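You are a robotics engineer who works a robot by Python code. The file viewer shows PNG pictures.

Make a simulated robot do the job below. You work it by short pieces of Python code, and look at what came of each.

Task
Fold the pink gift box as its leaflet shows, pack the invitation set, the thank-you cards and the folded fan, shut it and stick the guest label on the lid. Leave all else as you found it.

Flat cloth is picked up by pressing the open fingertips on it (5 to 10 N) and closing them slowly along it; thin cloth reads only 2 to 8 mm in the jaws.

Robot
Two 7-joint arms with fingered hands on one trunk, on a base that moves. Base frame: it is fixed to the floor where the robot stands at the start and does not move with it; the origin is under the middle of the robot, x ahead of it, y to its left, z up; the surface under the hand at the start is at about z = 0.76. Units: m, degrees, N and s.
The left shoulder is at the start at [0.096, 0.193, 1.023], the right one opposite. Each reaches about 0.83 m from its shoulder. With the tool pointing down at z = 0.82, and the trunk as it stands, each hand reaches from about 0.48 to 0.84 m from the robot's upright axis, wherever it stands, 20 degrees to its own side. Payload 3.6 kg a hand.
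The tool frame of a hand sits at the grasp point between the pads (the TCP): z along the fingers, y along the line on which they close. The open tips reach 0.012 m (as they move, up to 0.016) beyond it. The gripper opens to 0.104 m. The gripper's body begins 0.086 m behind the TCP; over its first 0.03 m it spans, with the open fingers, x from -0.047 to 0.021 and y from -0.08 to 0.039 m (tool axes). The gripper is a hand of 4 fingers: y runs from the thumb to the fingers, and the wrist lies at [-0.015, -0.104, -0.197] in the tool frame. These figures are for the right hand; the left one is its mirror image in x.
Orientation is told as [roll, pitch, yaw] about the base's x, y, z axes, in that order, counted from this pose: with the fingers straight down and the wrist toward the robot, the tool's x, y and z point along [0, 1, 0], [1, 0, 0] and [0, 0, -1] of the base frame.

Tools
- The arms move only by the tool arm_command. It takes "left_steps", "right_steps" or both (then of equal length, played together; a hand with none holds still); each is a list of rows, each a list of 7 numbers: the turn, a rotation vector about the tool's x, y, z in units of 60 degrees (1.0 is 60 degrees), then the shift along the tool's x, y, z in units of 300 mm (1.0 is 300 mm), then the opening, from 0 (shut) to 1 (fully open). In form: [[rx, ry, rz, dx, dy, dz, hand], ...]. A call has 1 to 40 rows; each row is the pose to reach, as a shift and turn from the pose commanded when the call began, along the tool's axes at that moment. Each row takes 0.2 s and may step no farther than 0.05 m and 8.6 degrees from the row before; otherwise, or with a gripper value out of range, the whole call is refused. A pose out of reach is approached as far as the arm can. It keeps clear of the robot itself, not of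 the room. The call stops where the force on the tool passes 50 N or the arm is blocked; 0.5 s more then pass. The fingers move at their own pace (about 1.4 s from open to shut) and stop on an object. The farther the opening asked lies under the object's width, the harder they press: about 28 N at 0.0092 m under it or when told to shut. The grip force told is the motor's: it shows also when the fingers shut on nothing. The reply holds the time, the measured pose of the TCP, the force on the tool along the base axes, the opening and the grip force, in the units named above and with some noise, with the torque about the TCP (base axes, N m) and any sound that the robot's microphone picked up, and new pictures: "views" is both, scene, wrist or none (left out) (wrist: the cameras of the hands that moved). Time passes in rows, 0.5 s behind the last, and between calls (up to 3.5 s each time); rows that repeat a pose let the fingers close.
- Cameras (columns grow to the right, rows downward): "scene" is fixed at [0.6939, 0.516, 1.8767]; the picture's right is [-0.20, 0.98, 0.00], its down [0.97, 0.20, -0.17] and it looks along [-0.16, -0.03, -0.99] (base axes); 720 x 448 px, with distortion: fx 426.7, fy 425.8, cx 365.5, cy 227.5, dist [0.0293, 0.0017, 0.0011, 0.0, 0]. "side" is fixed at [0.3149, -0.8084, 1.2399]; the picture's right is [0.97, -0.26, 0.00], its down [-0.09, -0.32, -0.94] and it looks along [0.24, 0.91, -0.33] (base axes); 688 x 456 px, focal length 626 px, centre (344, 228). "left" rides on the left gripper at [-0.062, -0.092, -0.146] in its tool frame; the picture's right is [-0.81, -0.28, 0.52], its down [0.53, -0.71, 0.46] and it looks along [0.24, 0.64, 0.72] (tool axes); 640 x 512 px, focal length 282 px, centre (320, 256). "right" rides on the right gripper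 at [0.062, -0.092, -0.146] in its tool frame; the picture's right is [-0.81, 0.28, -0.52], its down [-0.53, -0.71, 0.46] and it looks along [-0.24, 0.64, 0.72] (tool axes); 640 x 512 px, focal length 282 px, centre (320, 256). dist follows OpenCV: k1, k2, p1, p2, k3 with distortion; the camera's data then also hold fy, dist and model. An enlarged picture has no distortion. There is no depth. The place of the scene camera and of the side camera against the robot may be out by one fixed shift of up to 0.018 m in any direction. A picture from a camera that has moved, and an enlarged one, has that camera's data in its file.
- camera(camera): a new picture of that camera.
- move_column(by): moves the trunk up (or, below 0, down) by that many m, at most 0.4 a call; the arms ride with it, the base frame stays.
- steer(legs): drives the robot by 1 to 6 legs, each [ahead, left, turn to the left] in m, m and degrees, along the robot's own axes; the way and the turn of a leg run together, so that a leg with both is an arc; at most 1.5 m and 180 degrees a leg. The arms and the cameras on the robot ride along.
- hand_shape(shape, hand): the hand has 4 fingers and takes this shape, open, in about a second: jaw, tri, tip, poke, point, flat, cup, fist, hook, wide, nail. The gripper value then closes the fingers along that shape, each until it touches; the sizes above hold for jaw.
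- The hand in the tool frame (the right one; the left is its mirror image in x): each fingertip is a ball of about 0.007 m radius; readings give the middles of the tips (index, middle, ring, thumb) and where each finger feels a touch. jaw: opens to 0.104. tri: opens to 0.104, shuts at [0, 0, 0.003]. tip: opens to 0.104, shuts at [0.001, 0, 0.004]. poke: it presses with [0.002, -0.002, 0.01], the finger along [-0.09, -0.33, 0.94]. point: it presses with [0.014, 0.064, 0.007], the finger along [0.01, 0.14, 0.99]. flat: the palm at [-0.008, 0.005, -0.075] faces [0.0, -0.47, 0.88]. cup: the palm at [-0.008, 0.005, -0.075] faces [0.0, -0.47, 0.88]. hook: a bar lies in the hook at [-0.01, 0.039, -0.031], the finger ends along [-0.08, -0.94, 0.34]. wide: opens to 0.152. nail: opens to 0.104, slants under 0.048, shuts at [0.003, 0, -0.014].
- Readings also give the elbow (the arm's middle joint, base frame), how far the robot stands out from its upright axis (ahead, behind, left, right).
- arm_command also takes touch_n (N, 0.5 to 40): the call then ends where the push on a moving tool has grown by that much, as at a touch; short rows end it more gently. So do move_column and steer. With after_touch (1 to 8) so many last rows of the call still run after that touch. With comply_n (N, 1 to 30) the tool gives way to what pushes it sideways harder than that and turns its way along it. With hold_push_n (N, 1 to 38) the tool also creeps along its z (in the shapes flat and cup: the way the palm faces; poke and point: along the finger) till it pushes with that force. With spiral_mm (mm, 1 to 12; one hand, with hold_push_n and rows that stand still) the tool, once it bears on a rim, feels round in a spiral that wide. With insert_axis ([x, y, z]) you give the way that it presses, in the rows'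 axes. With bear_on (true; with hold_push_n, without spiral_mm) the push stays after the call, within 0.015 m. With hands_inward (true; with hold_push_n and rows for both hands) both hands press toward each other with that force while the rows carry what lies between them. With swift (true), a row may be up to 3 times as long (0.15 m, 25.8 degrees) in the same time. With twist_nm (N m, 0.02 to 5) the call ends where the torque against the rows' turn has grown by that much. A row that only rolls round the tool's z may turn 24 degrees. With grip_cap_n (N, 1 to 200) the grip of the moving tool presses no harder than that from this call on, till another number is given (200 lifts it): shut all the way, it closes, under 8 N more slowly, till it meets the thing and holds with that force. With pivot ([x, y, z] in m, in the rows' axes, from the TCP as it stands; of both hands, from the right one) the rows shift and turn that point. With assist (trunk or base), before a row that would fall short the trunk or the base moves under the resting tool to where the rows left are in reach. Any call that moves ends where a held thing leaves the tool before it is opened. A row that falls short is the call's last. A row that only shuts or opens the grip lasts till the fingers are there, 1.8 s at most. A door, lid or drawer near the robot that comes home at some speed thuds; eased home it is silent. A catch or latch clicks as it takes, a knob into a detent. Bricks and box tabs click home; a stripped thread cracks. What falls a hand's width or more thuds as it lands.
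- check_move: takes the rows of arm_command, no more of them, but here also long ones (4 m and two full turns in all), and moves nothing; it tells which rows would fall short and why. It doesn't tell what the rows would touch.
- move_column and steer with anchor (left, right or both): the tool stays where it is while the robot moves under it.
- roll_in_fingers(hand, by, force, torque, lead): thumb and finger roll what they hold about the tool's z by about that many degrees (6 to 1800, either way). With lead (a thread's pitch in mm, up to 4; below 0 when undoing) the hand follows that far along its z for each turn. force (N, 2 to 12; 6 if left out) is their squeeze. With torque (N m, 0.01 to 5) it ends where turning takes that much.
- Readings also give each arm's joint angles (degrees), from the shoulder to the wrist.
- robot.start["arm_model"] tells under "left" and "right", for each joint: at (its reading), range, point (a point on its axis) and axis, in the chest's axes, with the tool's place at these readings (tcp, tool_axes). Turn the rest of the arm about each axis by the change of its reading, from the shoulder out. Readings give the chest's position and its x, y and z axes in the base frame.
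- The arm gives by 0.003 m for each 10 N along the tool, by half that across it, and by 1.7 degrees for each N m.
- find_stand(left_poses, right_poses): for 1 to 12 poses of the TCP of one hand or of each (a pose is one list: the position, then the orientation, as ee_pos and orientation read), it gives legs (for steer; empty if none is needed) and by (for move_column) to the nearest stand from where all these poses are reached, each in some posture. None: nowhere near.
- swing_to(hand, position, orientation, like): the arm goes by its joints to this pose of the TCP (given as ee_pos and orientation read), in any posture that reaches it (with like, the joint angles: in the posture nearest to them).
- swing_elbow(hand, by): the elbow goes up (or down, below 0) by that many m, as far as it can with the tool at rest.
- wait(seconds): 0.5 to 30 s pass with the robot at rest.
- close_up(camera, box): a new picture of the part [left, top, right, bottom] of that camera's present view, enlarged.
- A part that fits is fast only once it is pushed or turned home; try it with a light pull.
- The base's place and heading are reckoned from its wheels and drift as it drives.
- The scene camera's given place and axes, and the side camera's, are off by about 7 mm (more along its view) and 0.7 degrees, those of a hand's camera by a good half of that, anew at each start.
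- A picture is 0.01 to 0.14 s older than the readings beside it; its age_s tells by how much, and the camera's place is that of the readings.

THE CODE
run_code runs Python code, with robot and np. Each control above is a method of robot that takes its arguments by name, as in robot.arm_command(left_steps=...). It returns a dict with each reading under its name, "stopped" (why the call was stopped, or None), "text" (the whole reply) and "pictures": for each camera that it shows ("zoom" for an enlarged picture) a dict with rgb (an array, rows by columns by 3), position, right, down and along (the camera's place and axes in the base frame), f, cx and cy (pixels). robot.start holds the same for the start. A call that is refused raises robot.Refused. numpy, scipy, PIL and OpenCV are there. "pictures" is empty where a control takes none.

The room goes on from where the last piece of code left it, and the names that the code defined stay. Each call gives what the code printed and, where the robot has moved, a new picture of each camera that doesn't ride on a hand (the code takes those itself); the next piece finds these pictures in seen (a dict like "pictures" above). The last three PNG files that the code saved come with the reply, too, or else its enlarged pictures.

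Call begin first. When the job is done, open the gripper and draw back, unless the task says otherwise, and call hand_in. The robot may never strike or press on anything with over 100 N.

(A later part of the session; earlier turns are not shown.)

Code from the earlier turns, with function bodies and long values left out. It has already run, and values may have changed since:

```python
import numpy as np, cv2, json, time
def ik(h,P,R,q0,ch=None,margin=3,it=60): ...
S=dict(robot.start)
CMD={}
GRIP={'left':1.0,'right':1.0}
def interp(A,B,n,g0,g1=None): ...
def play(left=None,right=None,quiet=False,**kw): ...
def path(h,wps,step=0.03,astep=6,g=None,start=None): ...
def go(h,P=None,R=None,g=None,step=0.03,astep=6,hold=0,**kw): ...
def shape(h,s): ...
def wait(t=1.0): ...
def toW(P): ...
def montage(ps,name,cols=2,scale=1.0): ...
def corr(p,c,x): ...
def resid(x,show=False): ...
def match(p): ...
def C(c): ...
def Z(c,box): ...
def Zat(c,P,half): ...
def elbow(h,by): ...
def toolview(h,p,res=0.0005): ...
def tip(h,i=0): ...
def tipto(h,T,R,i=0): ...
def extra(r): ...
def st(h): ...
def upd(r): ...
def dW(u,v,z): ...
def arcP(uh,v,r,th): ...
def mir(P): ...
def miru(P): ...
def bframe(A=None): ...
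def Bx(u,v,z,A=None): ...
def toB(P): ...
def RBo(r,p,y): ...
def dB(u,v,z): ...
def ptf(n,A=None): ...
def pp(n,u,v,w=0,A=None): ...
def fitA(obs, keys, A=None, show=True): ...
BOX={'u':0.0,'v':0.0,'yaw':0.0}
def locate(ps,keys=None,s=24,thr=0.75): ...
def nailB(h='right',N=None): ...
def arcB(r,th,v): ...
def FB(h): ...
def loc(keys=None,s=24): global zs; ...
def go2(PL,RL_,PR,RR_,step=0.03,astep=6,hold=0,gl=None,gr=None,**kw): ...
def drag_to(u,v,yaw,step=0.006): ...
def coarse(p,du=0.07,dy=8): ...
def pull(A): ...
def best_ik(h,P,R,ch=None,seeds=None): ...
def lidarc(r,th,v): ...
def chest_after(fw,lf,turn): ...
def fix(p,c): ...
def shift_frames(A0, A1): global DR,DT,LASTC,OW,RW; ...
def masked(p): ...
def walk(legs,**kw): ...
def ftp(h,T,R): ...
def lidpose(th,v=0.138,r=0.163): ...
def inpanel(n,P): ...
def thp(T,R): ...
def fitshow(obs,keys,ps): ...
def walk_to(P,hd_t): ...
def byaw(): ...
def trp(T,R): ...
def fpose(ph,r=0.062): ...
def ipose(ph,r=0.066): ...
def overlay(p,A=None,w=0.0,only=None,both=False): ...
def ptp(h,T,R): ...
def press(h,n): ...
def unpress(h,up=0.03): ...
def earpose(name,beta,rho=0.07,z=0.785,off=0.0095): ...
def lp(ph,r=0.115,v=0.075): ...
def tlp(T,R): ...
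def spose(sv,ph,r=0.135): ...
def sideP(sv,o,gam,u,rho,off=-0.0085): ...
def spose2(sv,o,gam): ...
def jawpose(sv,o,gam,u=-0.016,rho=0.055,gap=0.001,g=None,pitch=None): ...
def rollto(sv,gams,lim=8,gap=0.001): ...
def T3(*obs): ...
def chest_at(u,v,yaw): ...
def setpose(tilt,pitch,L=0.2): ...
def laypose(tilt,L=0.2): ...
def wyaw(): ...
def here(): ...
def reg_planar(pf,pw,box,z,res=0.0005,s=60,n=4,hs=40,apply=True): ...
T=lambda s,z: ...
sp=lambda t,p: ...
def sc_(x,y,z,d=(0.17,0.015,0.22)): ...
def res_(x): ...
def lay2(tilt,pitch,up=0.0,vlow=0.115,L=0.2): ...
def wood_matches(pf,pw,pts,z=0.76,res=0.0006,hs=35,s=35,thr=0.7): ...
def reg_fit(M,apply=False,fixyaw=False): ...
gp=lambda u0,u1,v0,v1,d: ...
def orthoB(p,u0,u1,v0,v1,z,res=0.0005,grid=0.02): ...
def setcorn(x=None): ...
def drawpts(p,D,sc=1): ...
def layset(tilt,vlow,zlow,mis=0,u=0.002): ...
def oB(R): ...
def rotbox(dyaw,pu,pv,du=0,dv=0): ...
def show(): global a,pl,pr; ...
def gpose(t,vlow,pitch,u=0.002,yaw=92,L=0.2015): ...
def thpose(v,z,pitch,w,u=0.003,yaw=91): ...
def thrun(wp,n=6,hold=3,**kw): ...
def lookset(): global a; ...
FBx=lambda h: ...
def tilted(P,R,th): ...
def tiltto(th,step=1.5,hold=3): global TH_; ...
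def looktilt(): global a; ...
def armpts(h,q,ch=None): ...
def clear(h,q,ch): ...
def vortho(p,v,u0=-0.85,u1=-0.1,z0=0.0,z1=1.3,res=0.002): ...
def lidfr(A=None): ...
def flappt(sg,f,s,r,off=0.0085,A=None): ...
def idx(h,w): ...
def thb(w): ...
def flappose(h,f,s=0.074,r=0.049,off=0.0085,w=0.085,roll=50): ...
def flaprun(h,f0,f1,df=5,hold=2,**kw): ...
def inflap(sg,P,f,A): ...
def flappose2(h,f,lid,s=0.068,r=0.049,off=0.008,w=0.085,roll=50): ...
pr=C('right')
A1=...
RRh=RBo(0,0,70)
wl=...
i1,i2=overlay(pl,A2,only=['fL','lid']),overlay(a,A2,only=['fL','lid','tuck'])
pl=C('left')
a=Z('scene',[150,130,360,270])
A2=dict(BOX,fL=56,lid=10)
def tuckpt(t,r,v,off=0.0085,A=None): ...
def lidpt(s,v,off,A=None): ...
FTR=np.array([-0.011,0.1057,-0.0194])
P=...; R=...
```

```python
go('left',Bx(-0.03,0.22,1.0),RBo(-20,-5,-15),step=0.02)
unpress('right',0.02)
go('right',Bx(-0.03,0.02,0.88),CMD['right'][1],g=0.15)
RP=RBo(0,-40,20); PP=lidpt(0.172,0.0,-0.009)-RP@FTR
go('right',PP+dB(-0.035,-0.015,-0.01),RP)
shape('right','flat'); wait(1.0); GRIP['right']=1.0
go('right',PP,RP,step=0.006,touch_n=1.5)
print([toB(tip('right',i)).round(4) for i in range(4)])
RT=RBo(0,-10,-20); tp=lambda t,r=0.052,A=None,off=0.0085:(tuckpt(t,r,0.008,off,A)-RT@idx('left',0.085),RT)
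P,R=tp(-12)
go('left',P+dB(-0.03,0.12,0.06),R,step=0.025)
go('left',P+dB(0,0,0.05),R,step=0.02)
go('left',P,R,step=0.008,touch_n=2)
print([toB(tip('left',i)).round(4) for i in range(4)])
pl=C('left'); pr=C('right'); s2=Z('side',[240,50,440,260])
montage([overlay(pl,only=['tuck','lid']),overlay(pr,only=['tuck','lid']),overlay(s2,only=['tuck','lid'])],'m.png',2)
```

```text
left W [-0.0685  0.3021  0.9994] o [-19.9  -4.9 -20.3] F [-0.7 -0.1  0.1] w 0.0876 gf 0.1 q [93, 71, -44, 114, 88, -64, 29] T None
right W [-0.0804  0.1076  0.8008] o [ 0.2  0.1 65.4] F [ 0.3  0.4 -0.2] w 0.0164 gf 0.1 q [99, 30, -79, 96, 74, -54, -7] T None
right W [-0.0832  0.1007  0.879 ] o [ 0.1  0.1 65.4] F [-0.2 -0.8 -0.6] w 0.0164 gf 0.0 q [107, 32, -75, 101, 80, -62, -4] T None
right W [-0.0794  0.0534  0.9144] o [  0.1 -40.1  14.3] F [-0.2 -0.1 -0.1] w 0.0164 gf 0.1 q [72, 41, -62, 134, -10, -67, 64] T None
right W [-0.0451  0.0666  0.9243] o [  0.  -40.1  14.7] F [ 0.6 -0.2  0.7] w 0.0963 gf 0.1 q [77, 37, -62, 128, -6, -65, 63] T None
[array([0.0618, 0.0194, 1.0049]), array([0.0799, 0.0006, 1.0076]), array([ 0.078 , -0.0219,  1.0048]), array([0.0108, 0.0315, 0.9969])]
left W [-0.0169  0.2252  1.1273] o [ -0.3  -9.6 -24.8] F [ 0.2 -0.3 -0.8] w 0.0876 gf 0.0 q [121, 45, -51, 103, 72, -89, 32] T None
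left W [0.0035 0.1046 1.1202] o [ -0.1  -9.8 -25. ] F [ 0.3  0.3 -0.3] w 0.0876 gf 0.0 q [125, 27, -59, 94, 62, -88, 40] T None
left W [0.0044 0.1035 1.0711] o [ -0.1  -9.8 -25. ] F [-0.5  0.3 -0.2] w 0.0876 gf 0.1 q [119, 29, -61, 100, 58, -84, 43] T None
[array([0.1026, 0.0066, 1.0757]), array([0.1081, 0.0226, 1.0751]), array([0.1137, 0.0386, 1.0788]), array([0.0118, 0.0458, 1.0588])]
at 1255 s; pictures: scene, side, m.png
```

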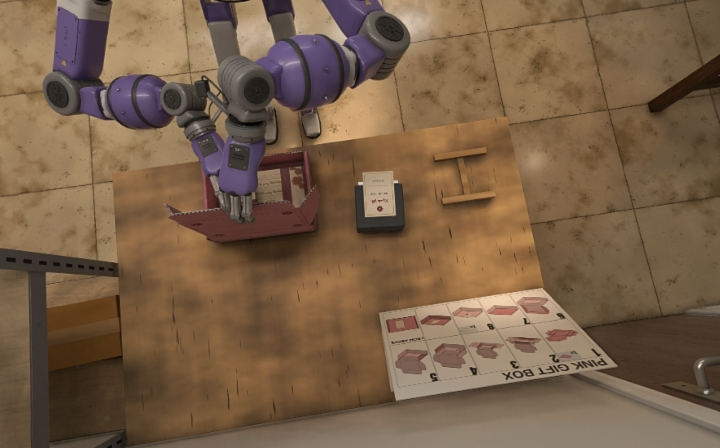

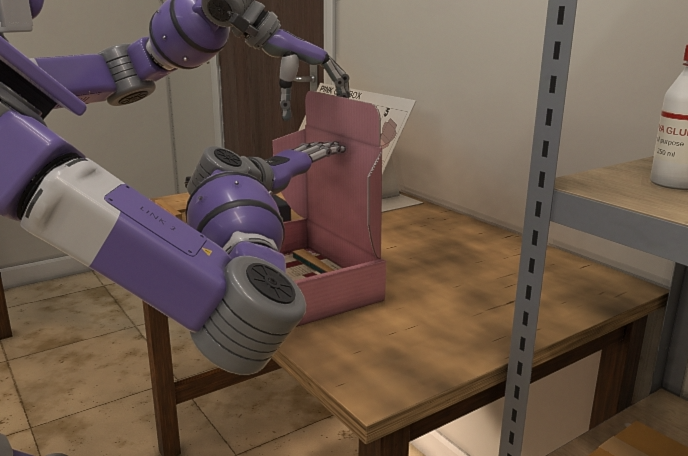

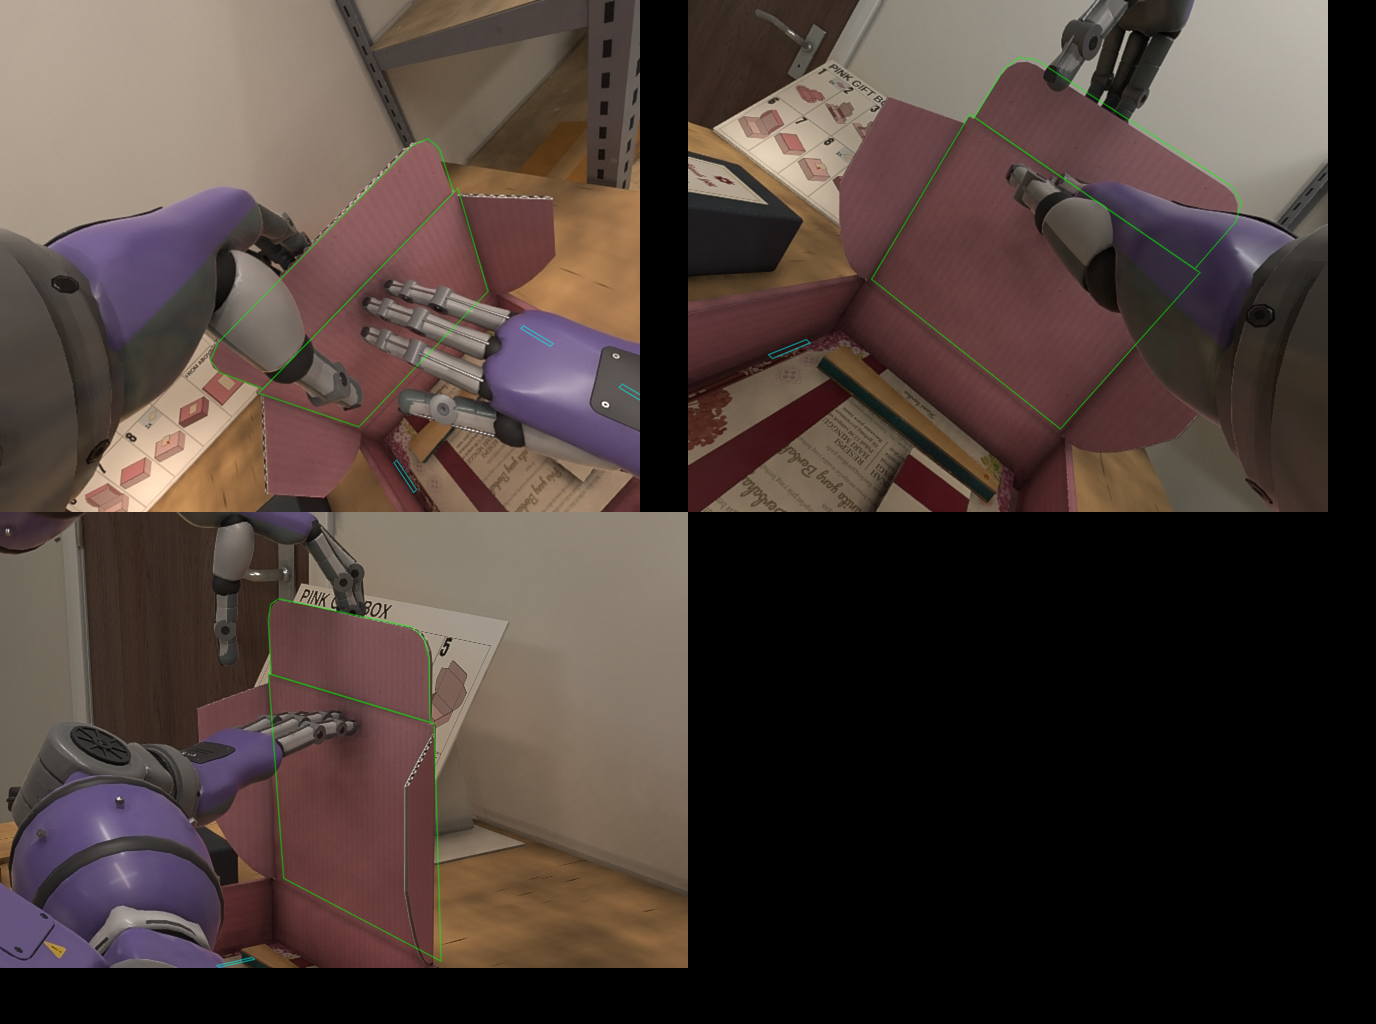

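```python
def tp(t,r=0.052,A=None,off=0.0085):
    R=RBo(0,-10+np.clip(t,0,100)*0.1,-20); return tuckpt(t,r,0.004,off,A)-R@idx('left',0.085),R
A3=dict(BOX,lid=8.8)
ts=list(np.arange(-8,66,4.0))+[66]*3
play(left=[(*tp(t,A=A3),GRIP['left']) for t in ts]); st('right'); print(FBx('left'),FBx('right'))
A2=dict(A3,tuck=66)
pl=C('left'); pr=C('right'); s2=Z('side',[240,50,440,260]); a=Z('scene',[150,130,360,270])
montage([overlay(pl,A2,only=['tuck','lid']),overlay(pr,A2,only=['tuck','lid']),overlay(s2,A2,only=['tuck','lid']),overlay(a,A2,only=['tuck','lid','F','B'])],'m.png',2)
```

```text
left W [-0.0613  0.1059  1.0518] o [ -0.1  -3.6 -25. ] F [ 3.7 -0.8  2.2] w 0.0877 gf 0.1 q [118, 30, -60, 110, 62, -93, 50] T [[-0.0058, 0.0464, 0.0087], None, None, None]
right W [-0.0469  0.0661  0.9231] o [  0.  -40.1  14.9] F [-3.6  0.1 -5.1] w 0.0963 gf 0.1 q [77, 37, -63, 127, -7, -64, 63] T [None, [-0.0162, 0.1149, -0.0319], None, None]
[ 4.1  -1.1   3.02] [-4.77  0.41 -3.33]
at 1259 s; pictures: scene, side, m.png
```

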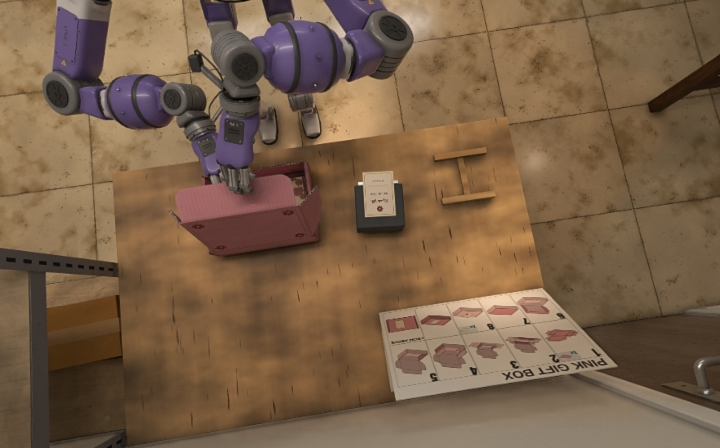

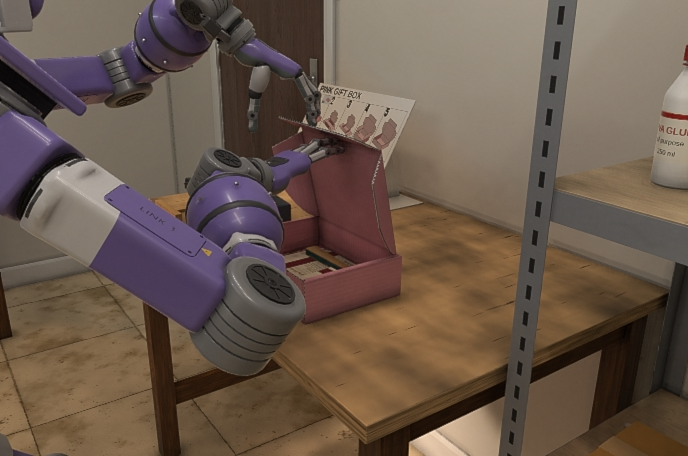

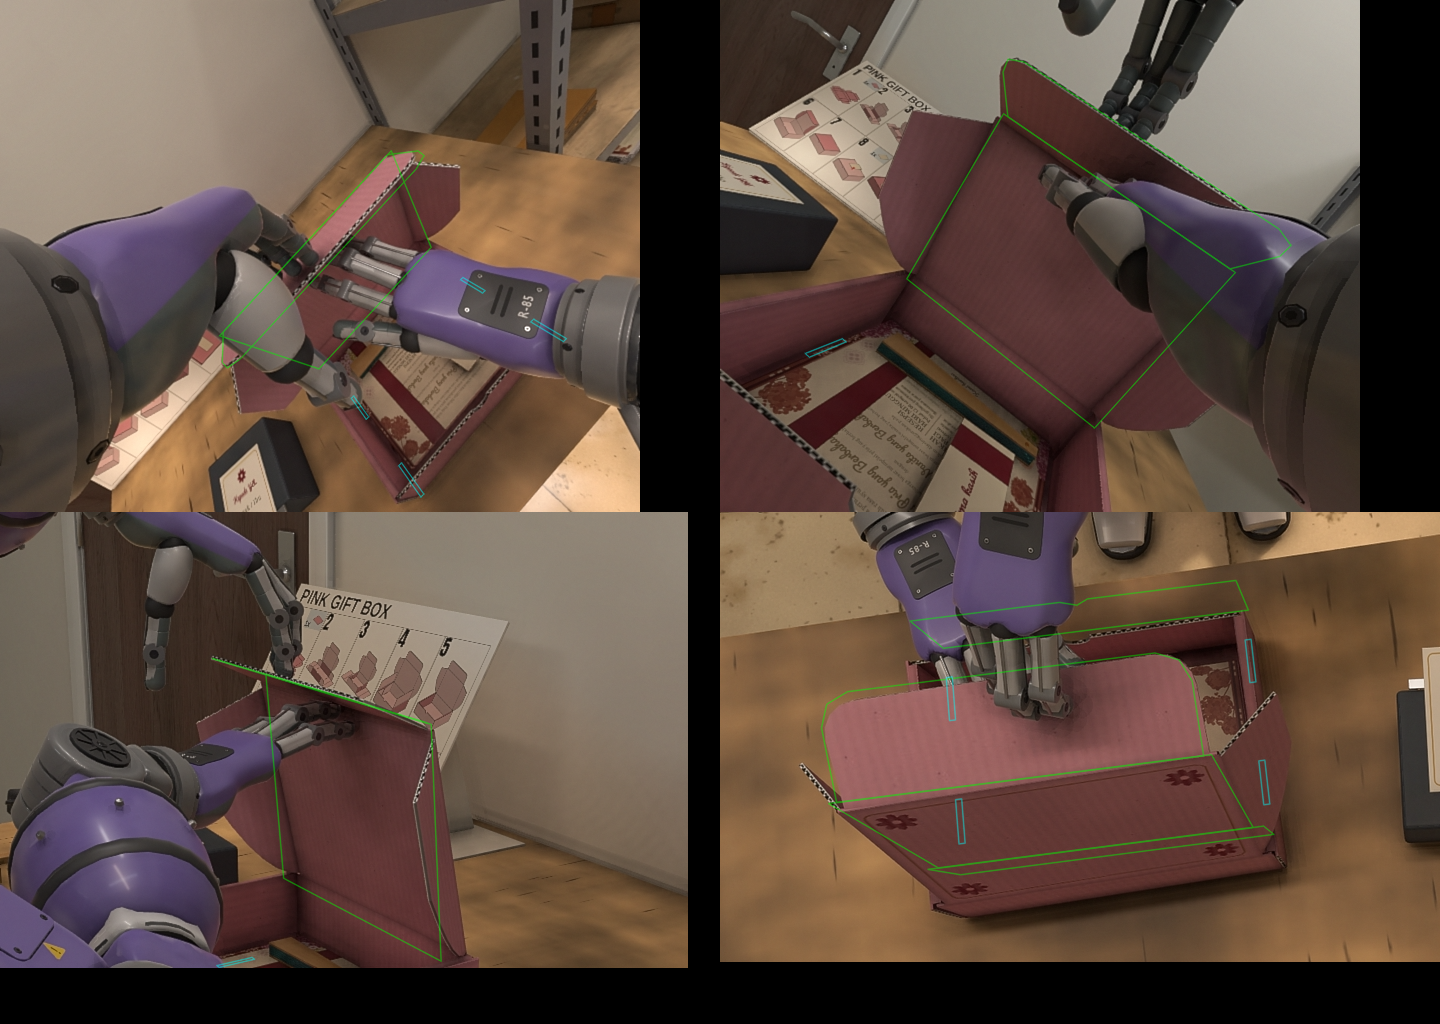

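```python
A1=fitA([(a,'B',(0.096,0.13,0),(567,354)),(a,'B',(0.096,-0.13,0),(225,405)),(a,'F',(-0.17,0.128,0),(521,102)),(a,'lid',(0.361,0.12,0),(493,243)),(a,'lid',(0.361,-0.12,0),(120,298)),
(a,'tuck',(0.428,0.095,0),(440,142)),(a,'fL',(0.331,0.184,0),(556,180)),(a,'fR',(0.331,-0.184,0),(82,253)),(s2,'fR',(0.331,-0.184,0),(415,290)),(s2,'lid',(0.361,-0.12,0),(433,215)),(s2,'fL',(0.331,0.184,0),(197,208))],
['u','v','yaw','lid','tuck','fL','fR'],A=dict(BOX,u=BOX['u']+0.025,lid=16,tuck=58))
BOX.update(A1)
montage([overlay(pl),overlay(pr),overlay(s2),overlay(a)],'m.png',2)
def intuck(P,A=None):
    A=A or BOX; o,sd_,vd,n=lidfr(A); t=np.radians(A['tuck']); d=P-(o+sd_*0.1904)
    return np.array([d@(sd_*np.cos(t)-n*np.sin(t)),d@vd,d@(n*np.cos(t)+sd_*np.sin(t))]).round(4)
def inlid(P,A=None):
    o,sd_,vd,n=lidfr(A); d=P-o; return np.array([d@sd_,d@vd,d@n]).round(4)
print(intuck(tip('left',0)),inlid(tip('right',1)))
```

```text
{'u': -0.0263, 'v': 0.0772, 'yaw': -3.8809, 'lid': 17.5226, 'tuck': 68.2727, 'fL': 52.254, 'fR': 54.8988} res mm [ 3.8 14.4  2.9  1.2  3.5  0.4  3.3  1.5  1.3  1.5  3.8]
[0.0539 0.0049 0.0222] [ 0.1867 -0.0024 -0.0112]
at 1259 s; pictures: m.png
```

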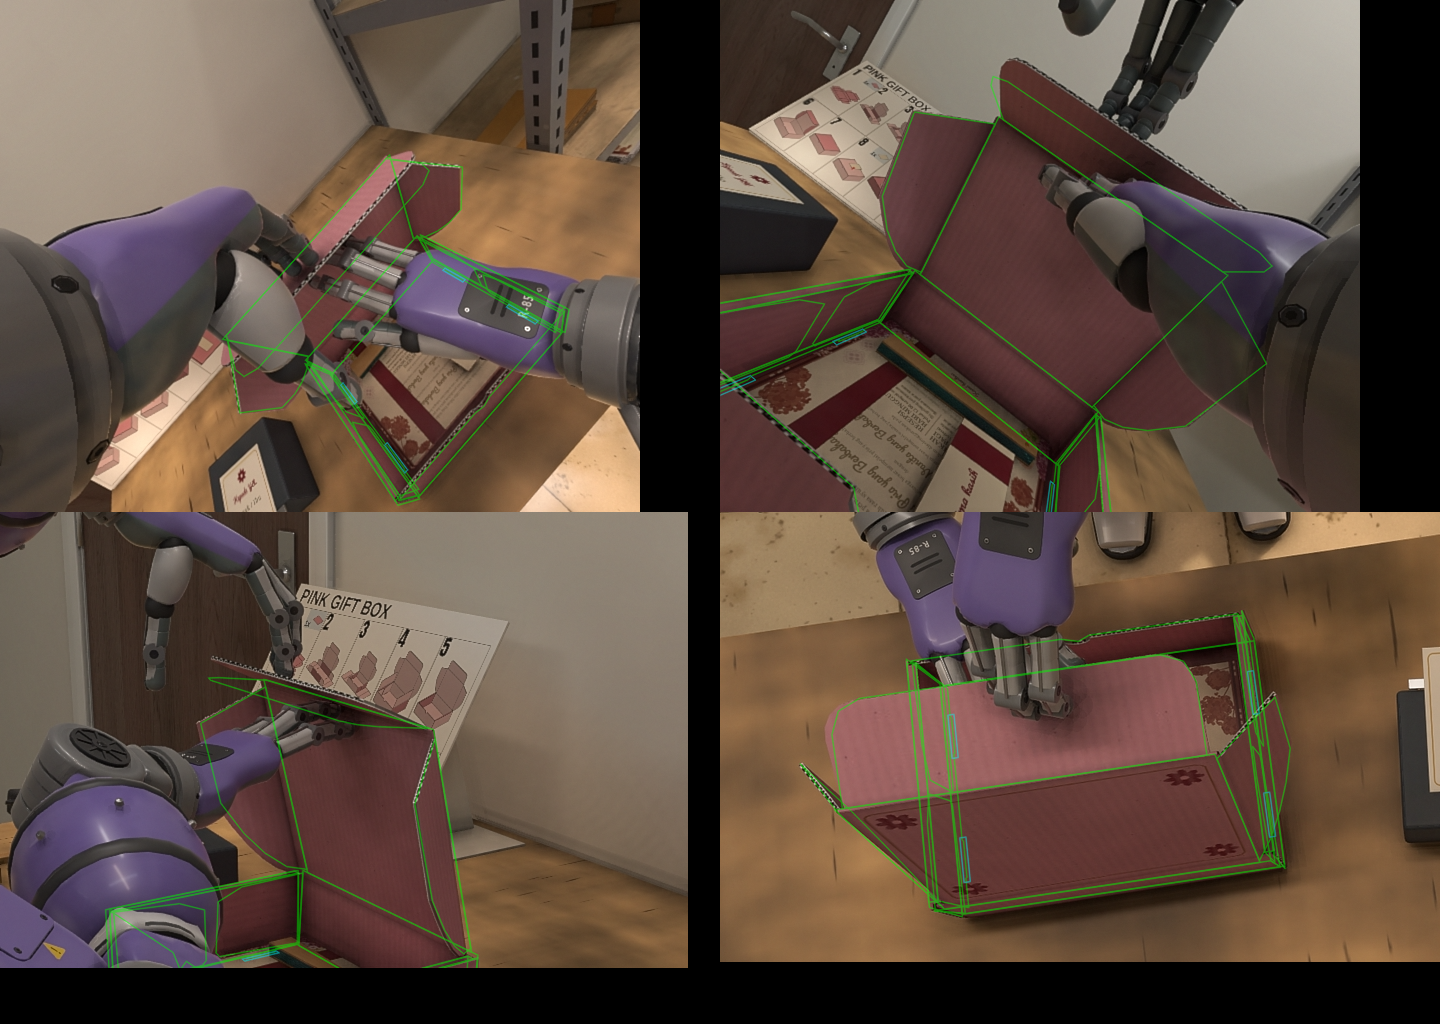

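```python
BOX['tuck']=54
o_,s_,v_,n_=lidfr()
PR0,RR0=CMD['right']; PR1=PR0-s_*0.014; RR1=RBo(0,-46,19); PR1=PR1+RR0@FTR-RR1@FTR
def tp(t,r=0.053,A=None,off=0.0085):
    R=RBo(0,-3.6+np.clip(t-54,0,50)*0.15,-21); return tuckpt(t,r,0.004,off,A)-R@idx('left',0.085),R
ts=np.linspace(54,80,10)[1:]
rr=interp((PR0,RR0),(PR1,RR1),9,1.0)
play(left=[(*tp(t),GRIP['left']) for t in ts]+[(*tp(80),GRIP['left'])]*2,right=list(rr)+[rr[-1]]*2); print(FBx('left'),FBx('right'))
A2=dict(BOX,tuck=80)
pl=C('left'); pr=C('right'); s2=Z('side',[240,50,440,260]); a=Z('scene',[150,130,360,270])
montage([overlay(pl,A2,only=['tuck','lid']),overlay(pr,A2,only=['tuck','lid']),overlay(s2,A2,only=['tuck','lid']),overlay(a,A2,only=['tuck','lid','F','B'])],'m.png',2)
```

```text
left W [-0.0687  0.1067  1.0332] o [  0.2  -0.4 -24.8] F [1.9 0.4 6.6] w 0.0878 gf 0.1 q [118, 30, -62, 110, 64, -94, 51] T [None, [0.0078, 0.0524, 0.012], None, None]
right W [-0.0339  0.0666  0.9021] o [ -0.7 -46.6  15.5] F [-3.   0.  -1.2] w 0.0963 gf 0.0 q [71, 36, -62, 123, -20, -56, 68] T [None, [-0.0142, 0.1104, -0.0147], None, None]
[2.14 0.54 5.09] [-3.81  0.01 -0.27]
at 1262 s; pictures: scene, side, m.png
```

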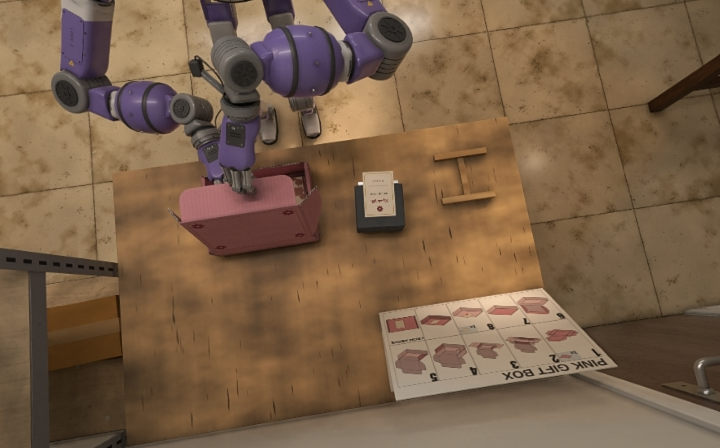

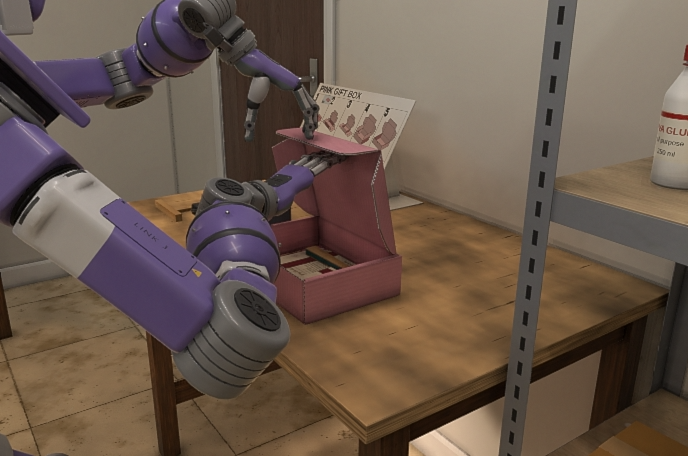

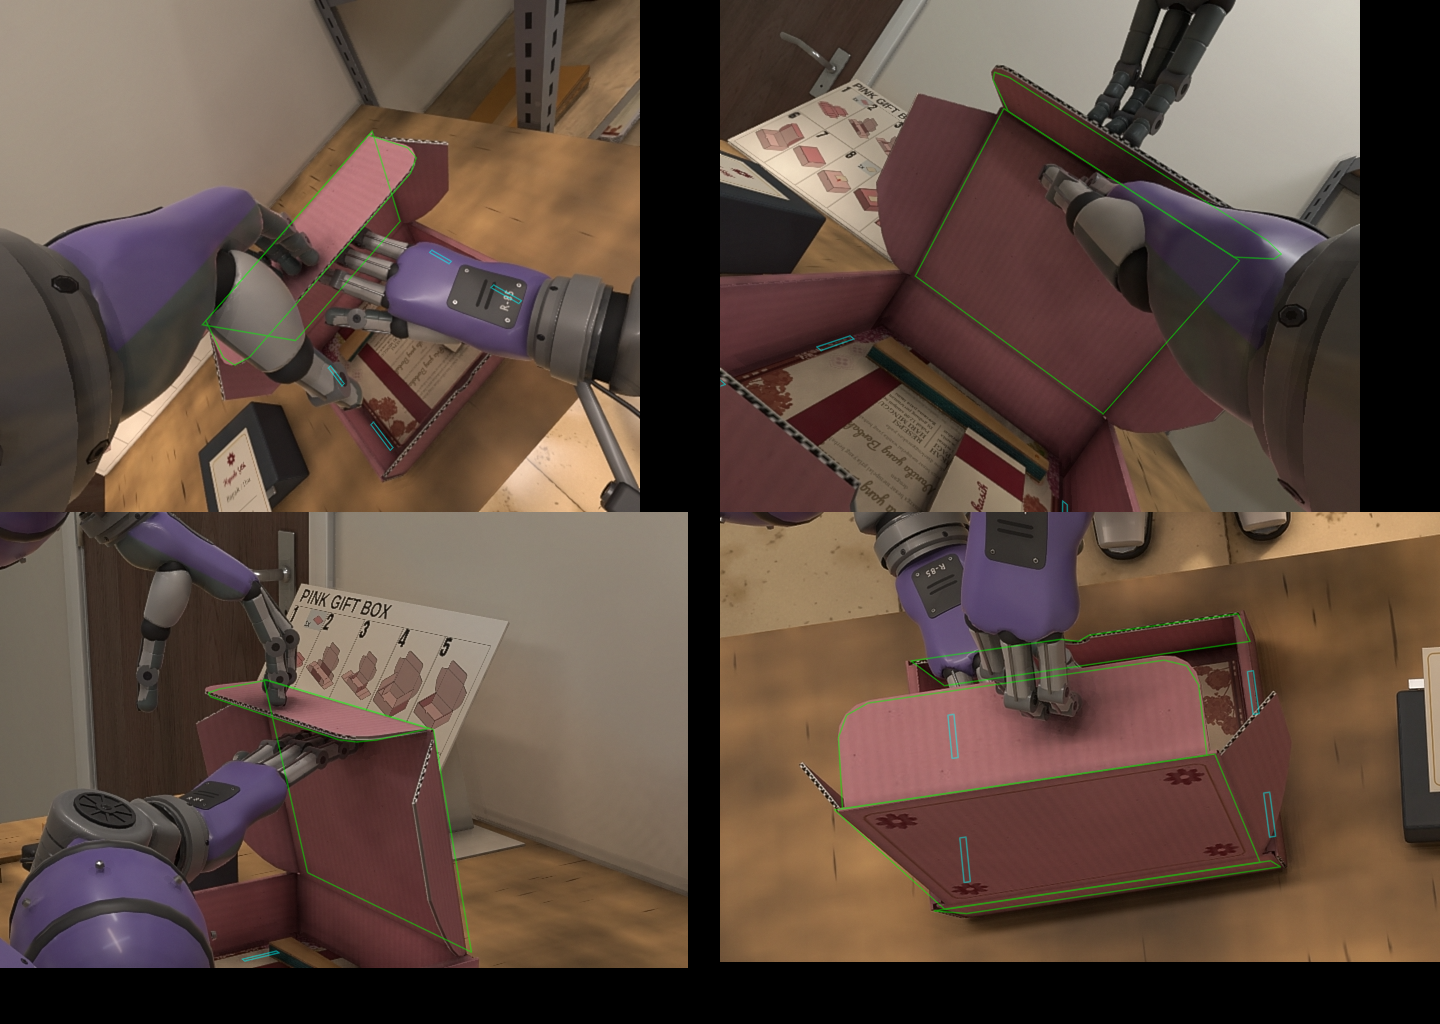

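```python
PR0,RR0=CMD['right']; PR1=PR0-s_*0.026
ts=np.linspace(80,102,10)[1:]
rr=interp((PR0,RR0),(PR1,RR0),6,1.0); rr=list(rr)+[rr[-1]]*7
play(left=[(*tp(t),GRIP['left']) for t in ts]+[(*tp(102),GRIP['left'])]*4,right=rr); print(FBx('left'),FBx('right'))
A2=dict(BOX,tuck=102)
pl=C('left'); s2=Z('side',[240,50,440,260]); i1,i2=overlay(pl,A2,only=['tuck','lid']),overlay(s2,A2,only=['tuck','lid'])
go('left',CMD['left'][0]+[0,0,0.05],CMD['left'][1],step=0.008)
go('right',CMD['right'][0]+dB(-0.04,-0.01,-0.005),CMD['right'][1],step=0.01,hold=3)
A2=dict(BOX,tuck=68,lid=13)
s2=Z('side',[240,50,440,260]); a=Z('scene',[150,130,360,270]); pr=C('right')
montage([i1,i2,overlay(s2,A2,only=['tuck','lid']),overlay(a,A2,only=['tuck','lid','F','B'])],'m.png',2)
```

```text
left W [-0.065   0.1081  1.0139] o [  0.   3. -25.] F [ 0.2 -0.4  3.3] w 0.0873 gf 0.0 q [116, 30, -63, 108, 65, -94, 50] T [None, [0.0149, 0.0514, 0.0125], None, None]
right W [-0.0256  0.0671  0.8776] o [ -0.2 -46.1  14.9] F [-1.   0.3  0.1] w 0.0963 gf 0.0 q [68, 35, -62, 119, -23, -52, 70] T [None, [-0.0155, 0.112, -0.0176], None, None]
[-0.23  0.3   4.17] [-1.28 -0.11  0.31]
left W [-0.0645  0.1066  1.0619] o [ -0.2   3.8 -25.1] F [-0.   1.   0.2] w 0.0872 gf 0.0 q [122, 27, -60, 103, 69, -98, 48] T None
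right W [-0.0665  0.0603  0.8711] o [  0.  -45.9  14.9] F [ 0.6 -0.5  0.2] w 0.0963 gf 0.2 q [63, 39, -63, 126, -27, -55, 71] T None
at 1269 s; pictures: scene, side, m.png
```

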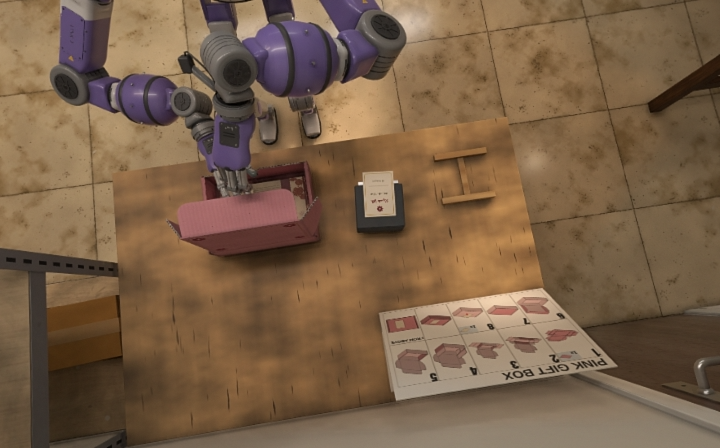

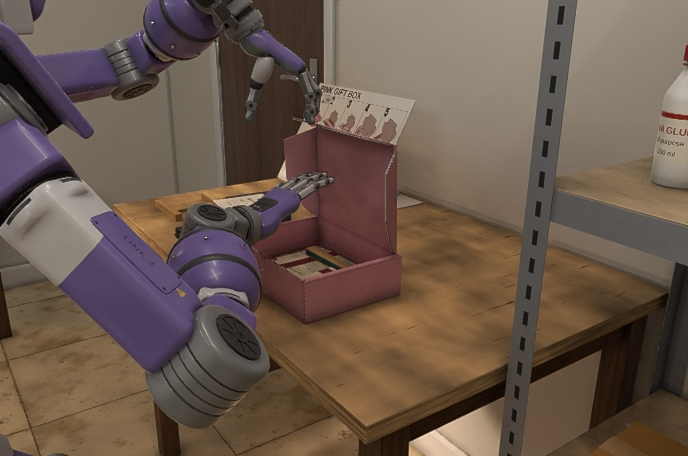

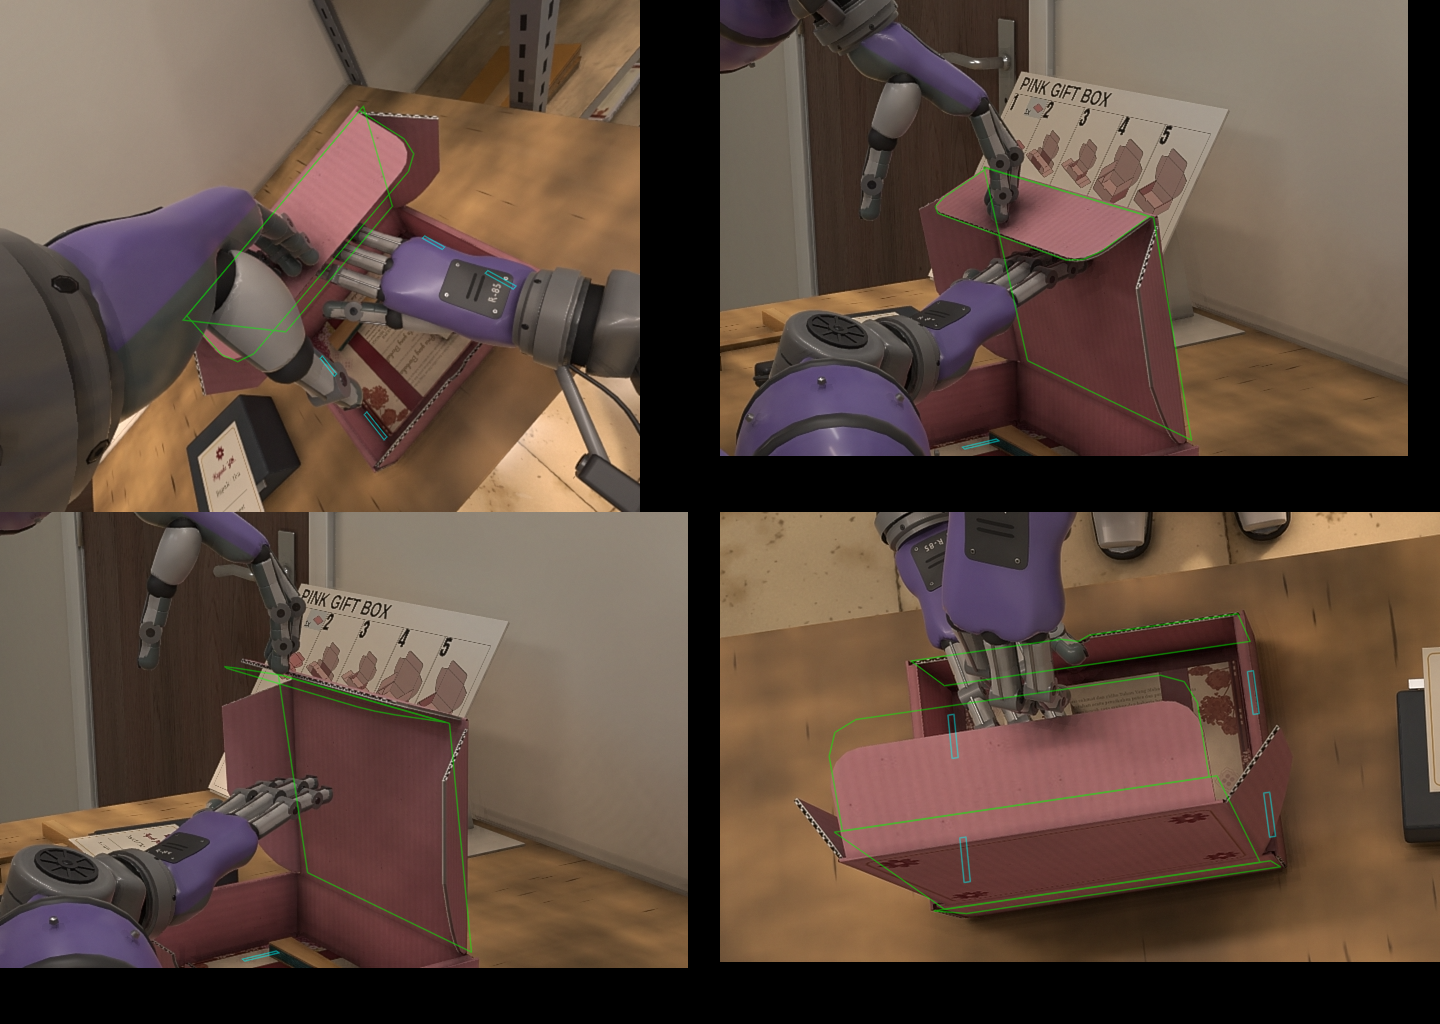

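```python
print(toW(S['right_elbow']))
go('left',Bx(-0.06,0.17,1.07),RBo(0,-5,-36),g=0.52)
go('right',Bx(-0.09,-0.08,0.92),RBo(0,-30,30))
go('right',Bx(-0.10,-0.19,0.98),RBo(0,-15,36))
shape('right','jaw'); wait(1.0)
go('right',Bx(-0.06,-0.17,1.07),RBo(0,-5,36),g=0.52)
print(toW(S['right_elbow']),toW(S['left_elbow']))
BOX['lid']=8; BOX['tuck']=68
pl=C('left'); pr=C('right'); s2=Z('side',[240,100,440,340]); a=Z('scene',[160,130,350,270])
montage([overlay(pl),overlay(pr),overlay(s2),overlay(a)],'m.png',2)
montage([orthoB(a,-0.13,0.13,-0.17,0.17,0.836,res=0.0005),orthoB(masked(pl),-0.13,0.13,-0.17,0.17,0.836,res=0.0005),orthoB(masked(pr),-0.13,0.13,-0.17,0.17,0.836,res=0.0005),orthoB(a,-0.13,0.13,-0.17,0.17,0.76,res=0.0005)],'m2.png',2)
```

```text
[-0.398  -0.2661  0.8937]
left W [-0.0764  0.2522  1.071 ] o [ -0.2  -5.  -40. ] F [-0.2  0.4  0.2] w 0.0542 gf 0.2 q [112, 56, -47, 114, 84, -84, 18] T None
right W [-0.1204  0.0024  0.9183] o [ -0.1 -30.2  25.8] F [-0.3  0.1  0.4] w 0.0963 gf 0.0 q [80, 61, -61, 140, 18, -52, 58] T None
right W [-0.1399 -0.1073  0.9788] o [  0.3 -15.   31.7] F [-0.2  0.4  0.4] w 0.0963 gf 0.1 q [98, 80, -57, 132, 78, -49, 19] T None
right W [-0.0968 -0.0895  1.0687] o [ 0.3 -5.  31.6] F [-0.  -0.8 -0.3] w 0.0535 gf 0.1 q [118, 59, -56, 113, 87, -78, 18] T None
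[-0.3693 -0.3465  1.1149] [-0.2949  0.5363  1.0954]
at 1277 s; pictures: scene, side, m.png, m2.png
```

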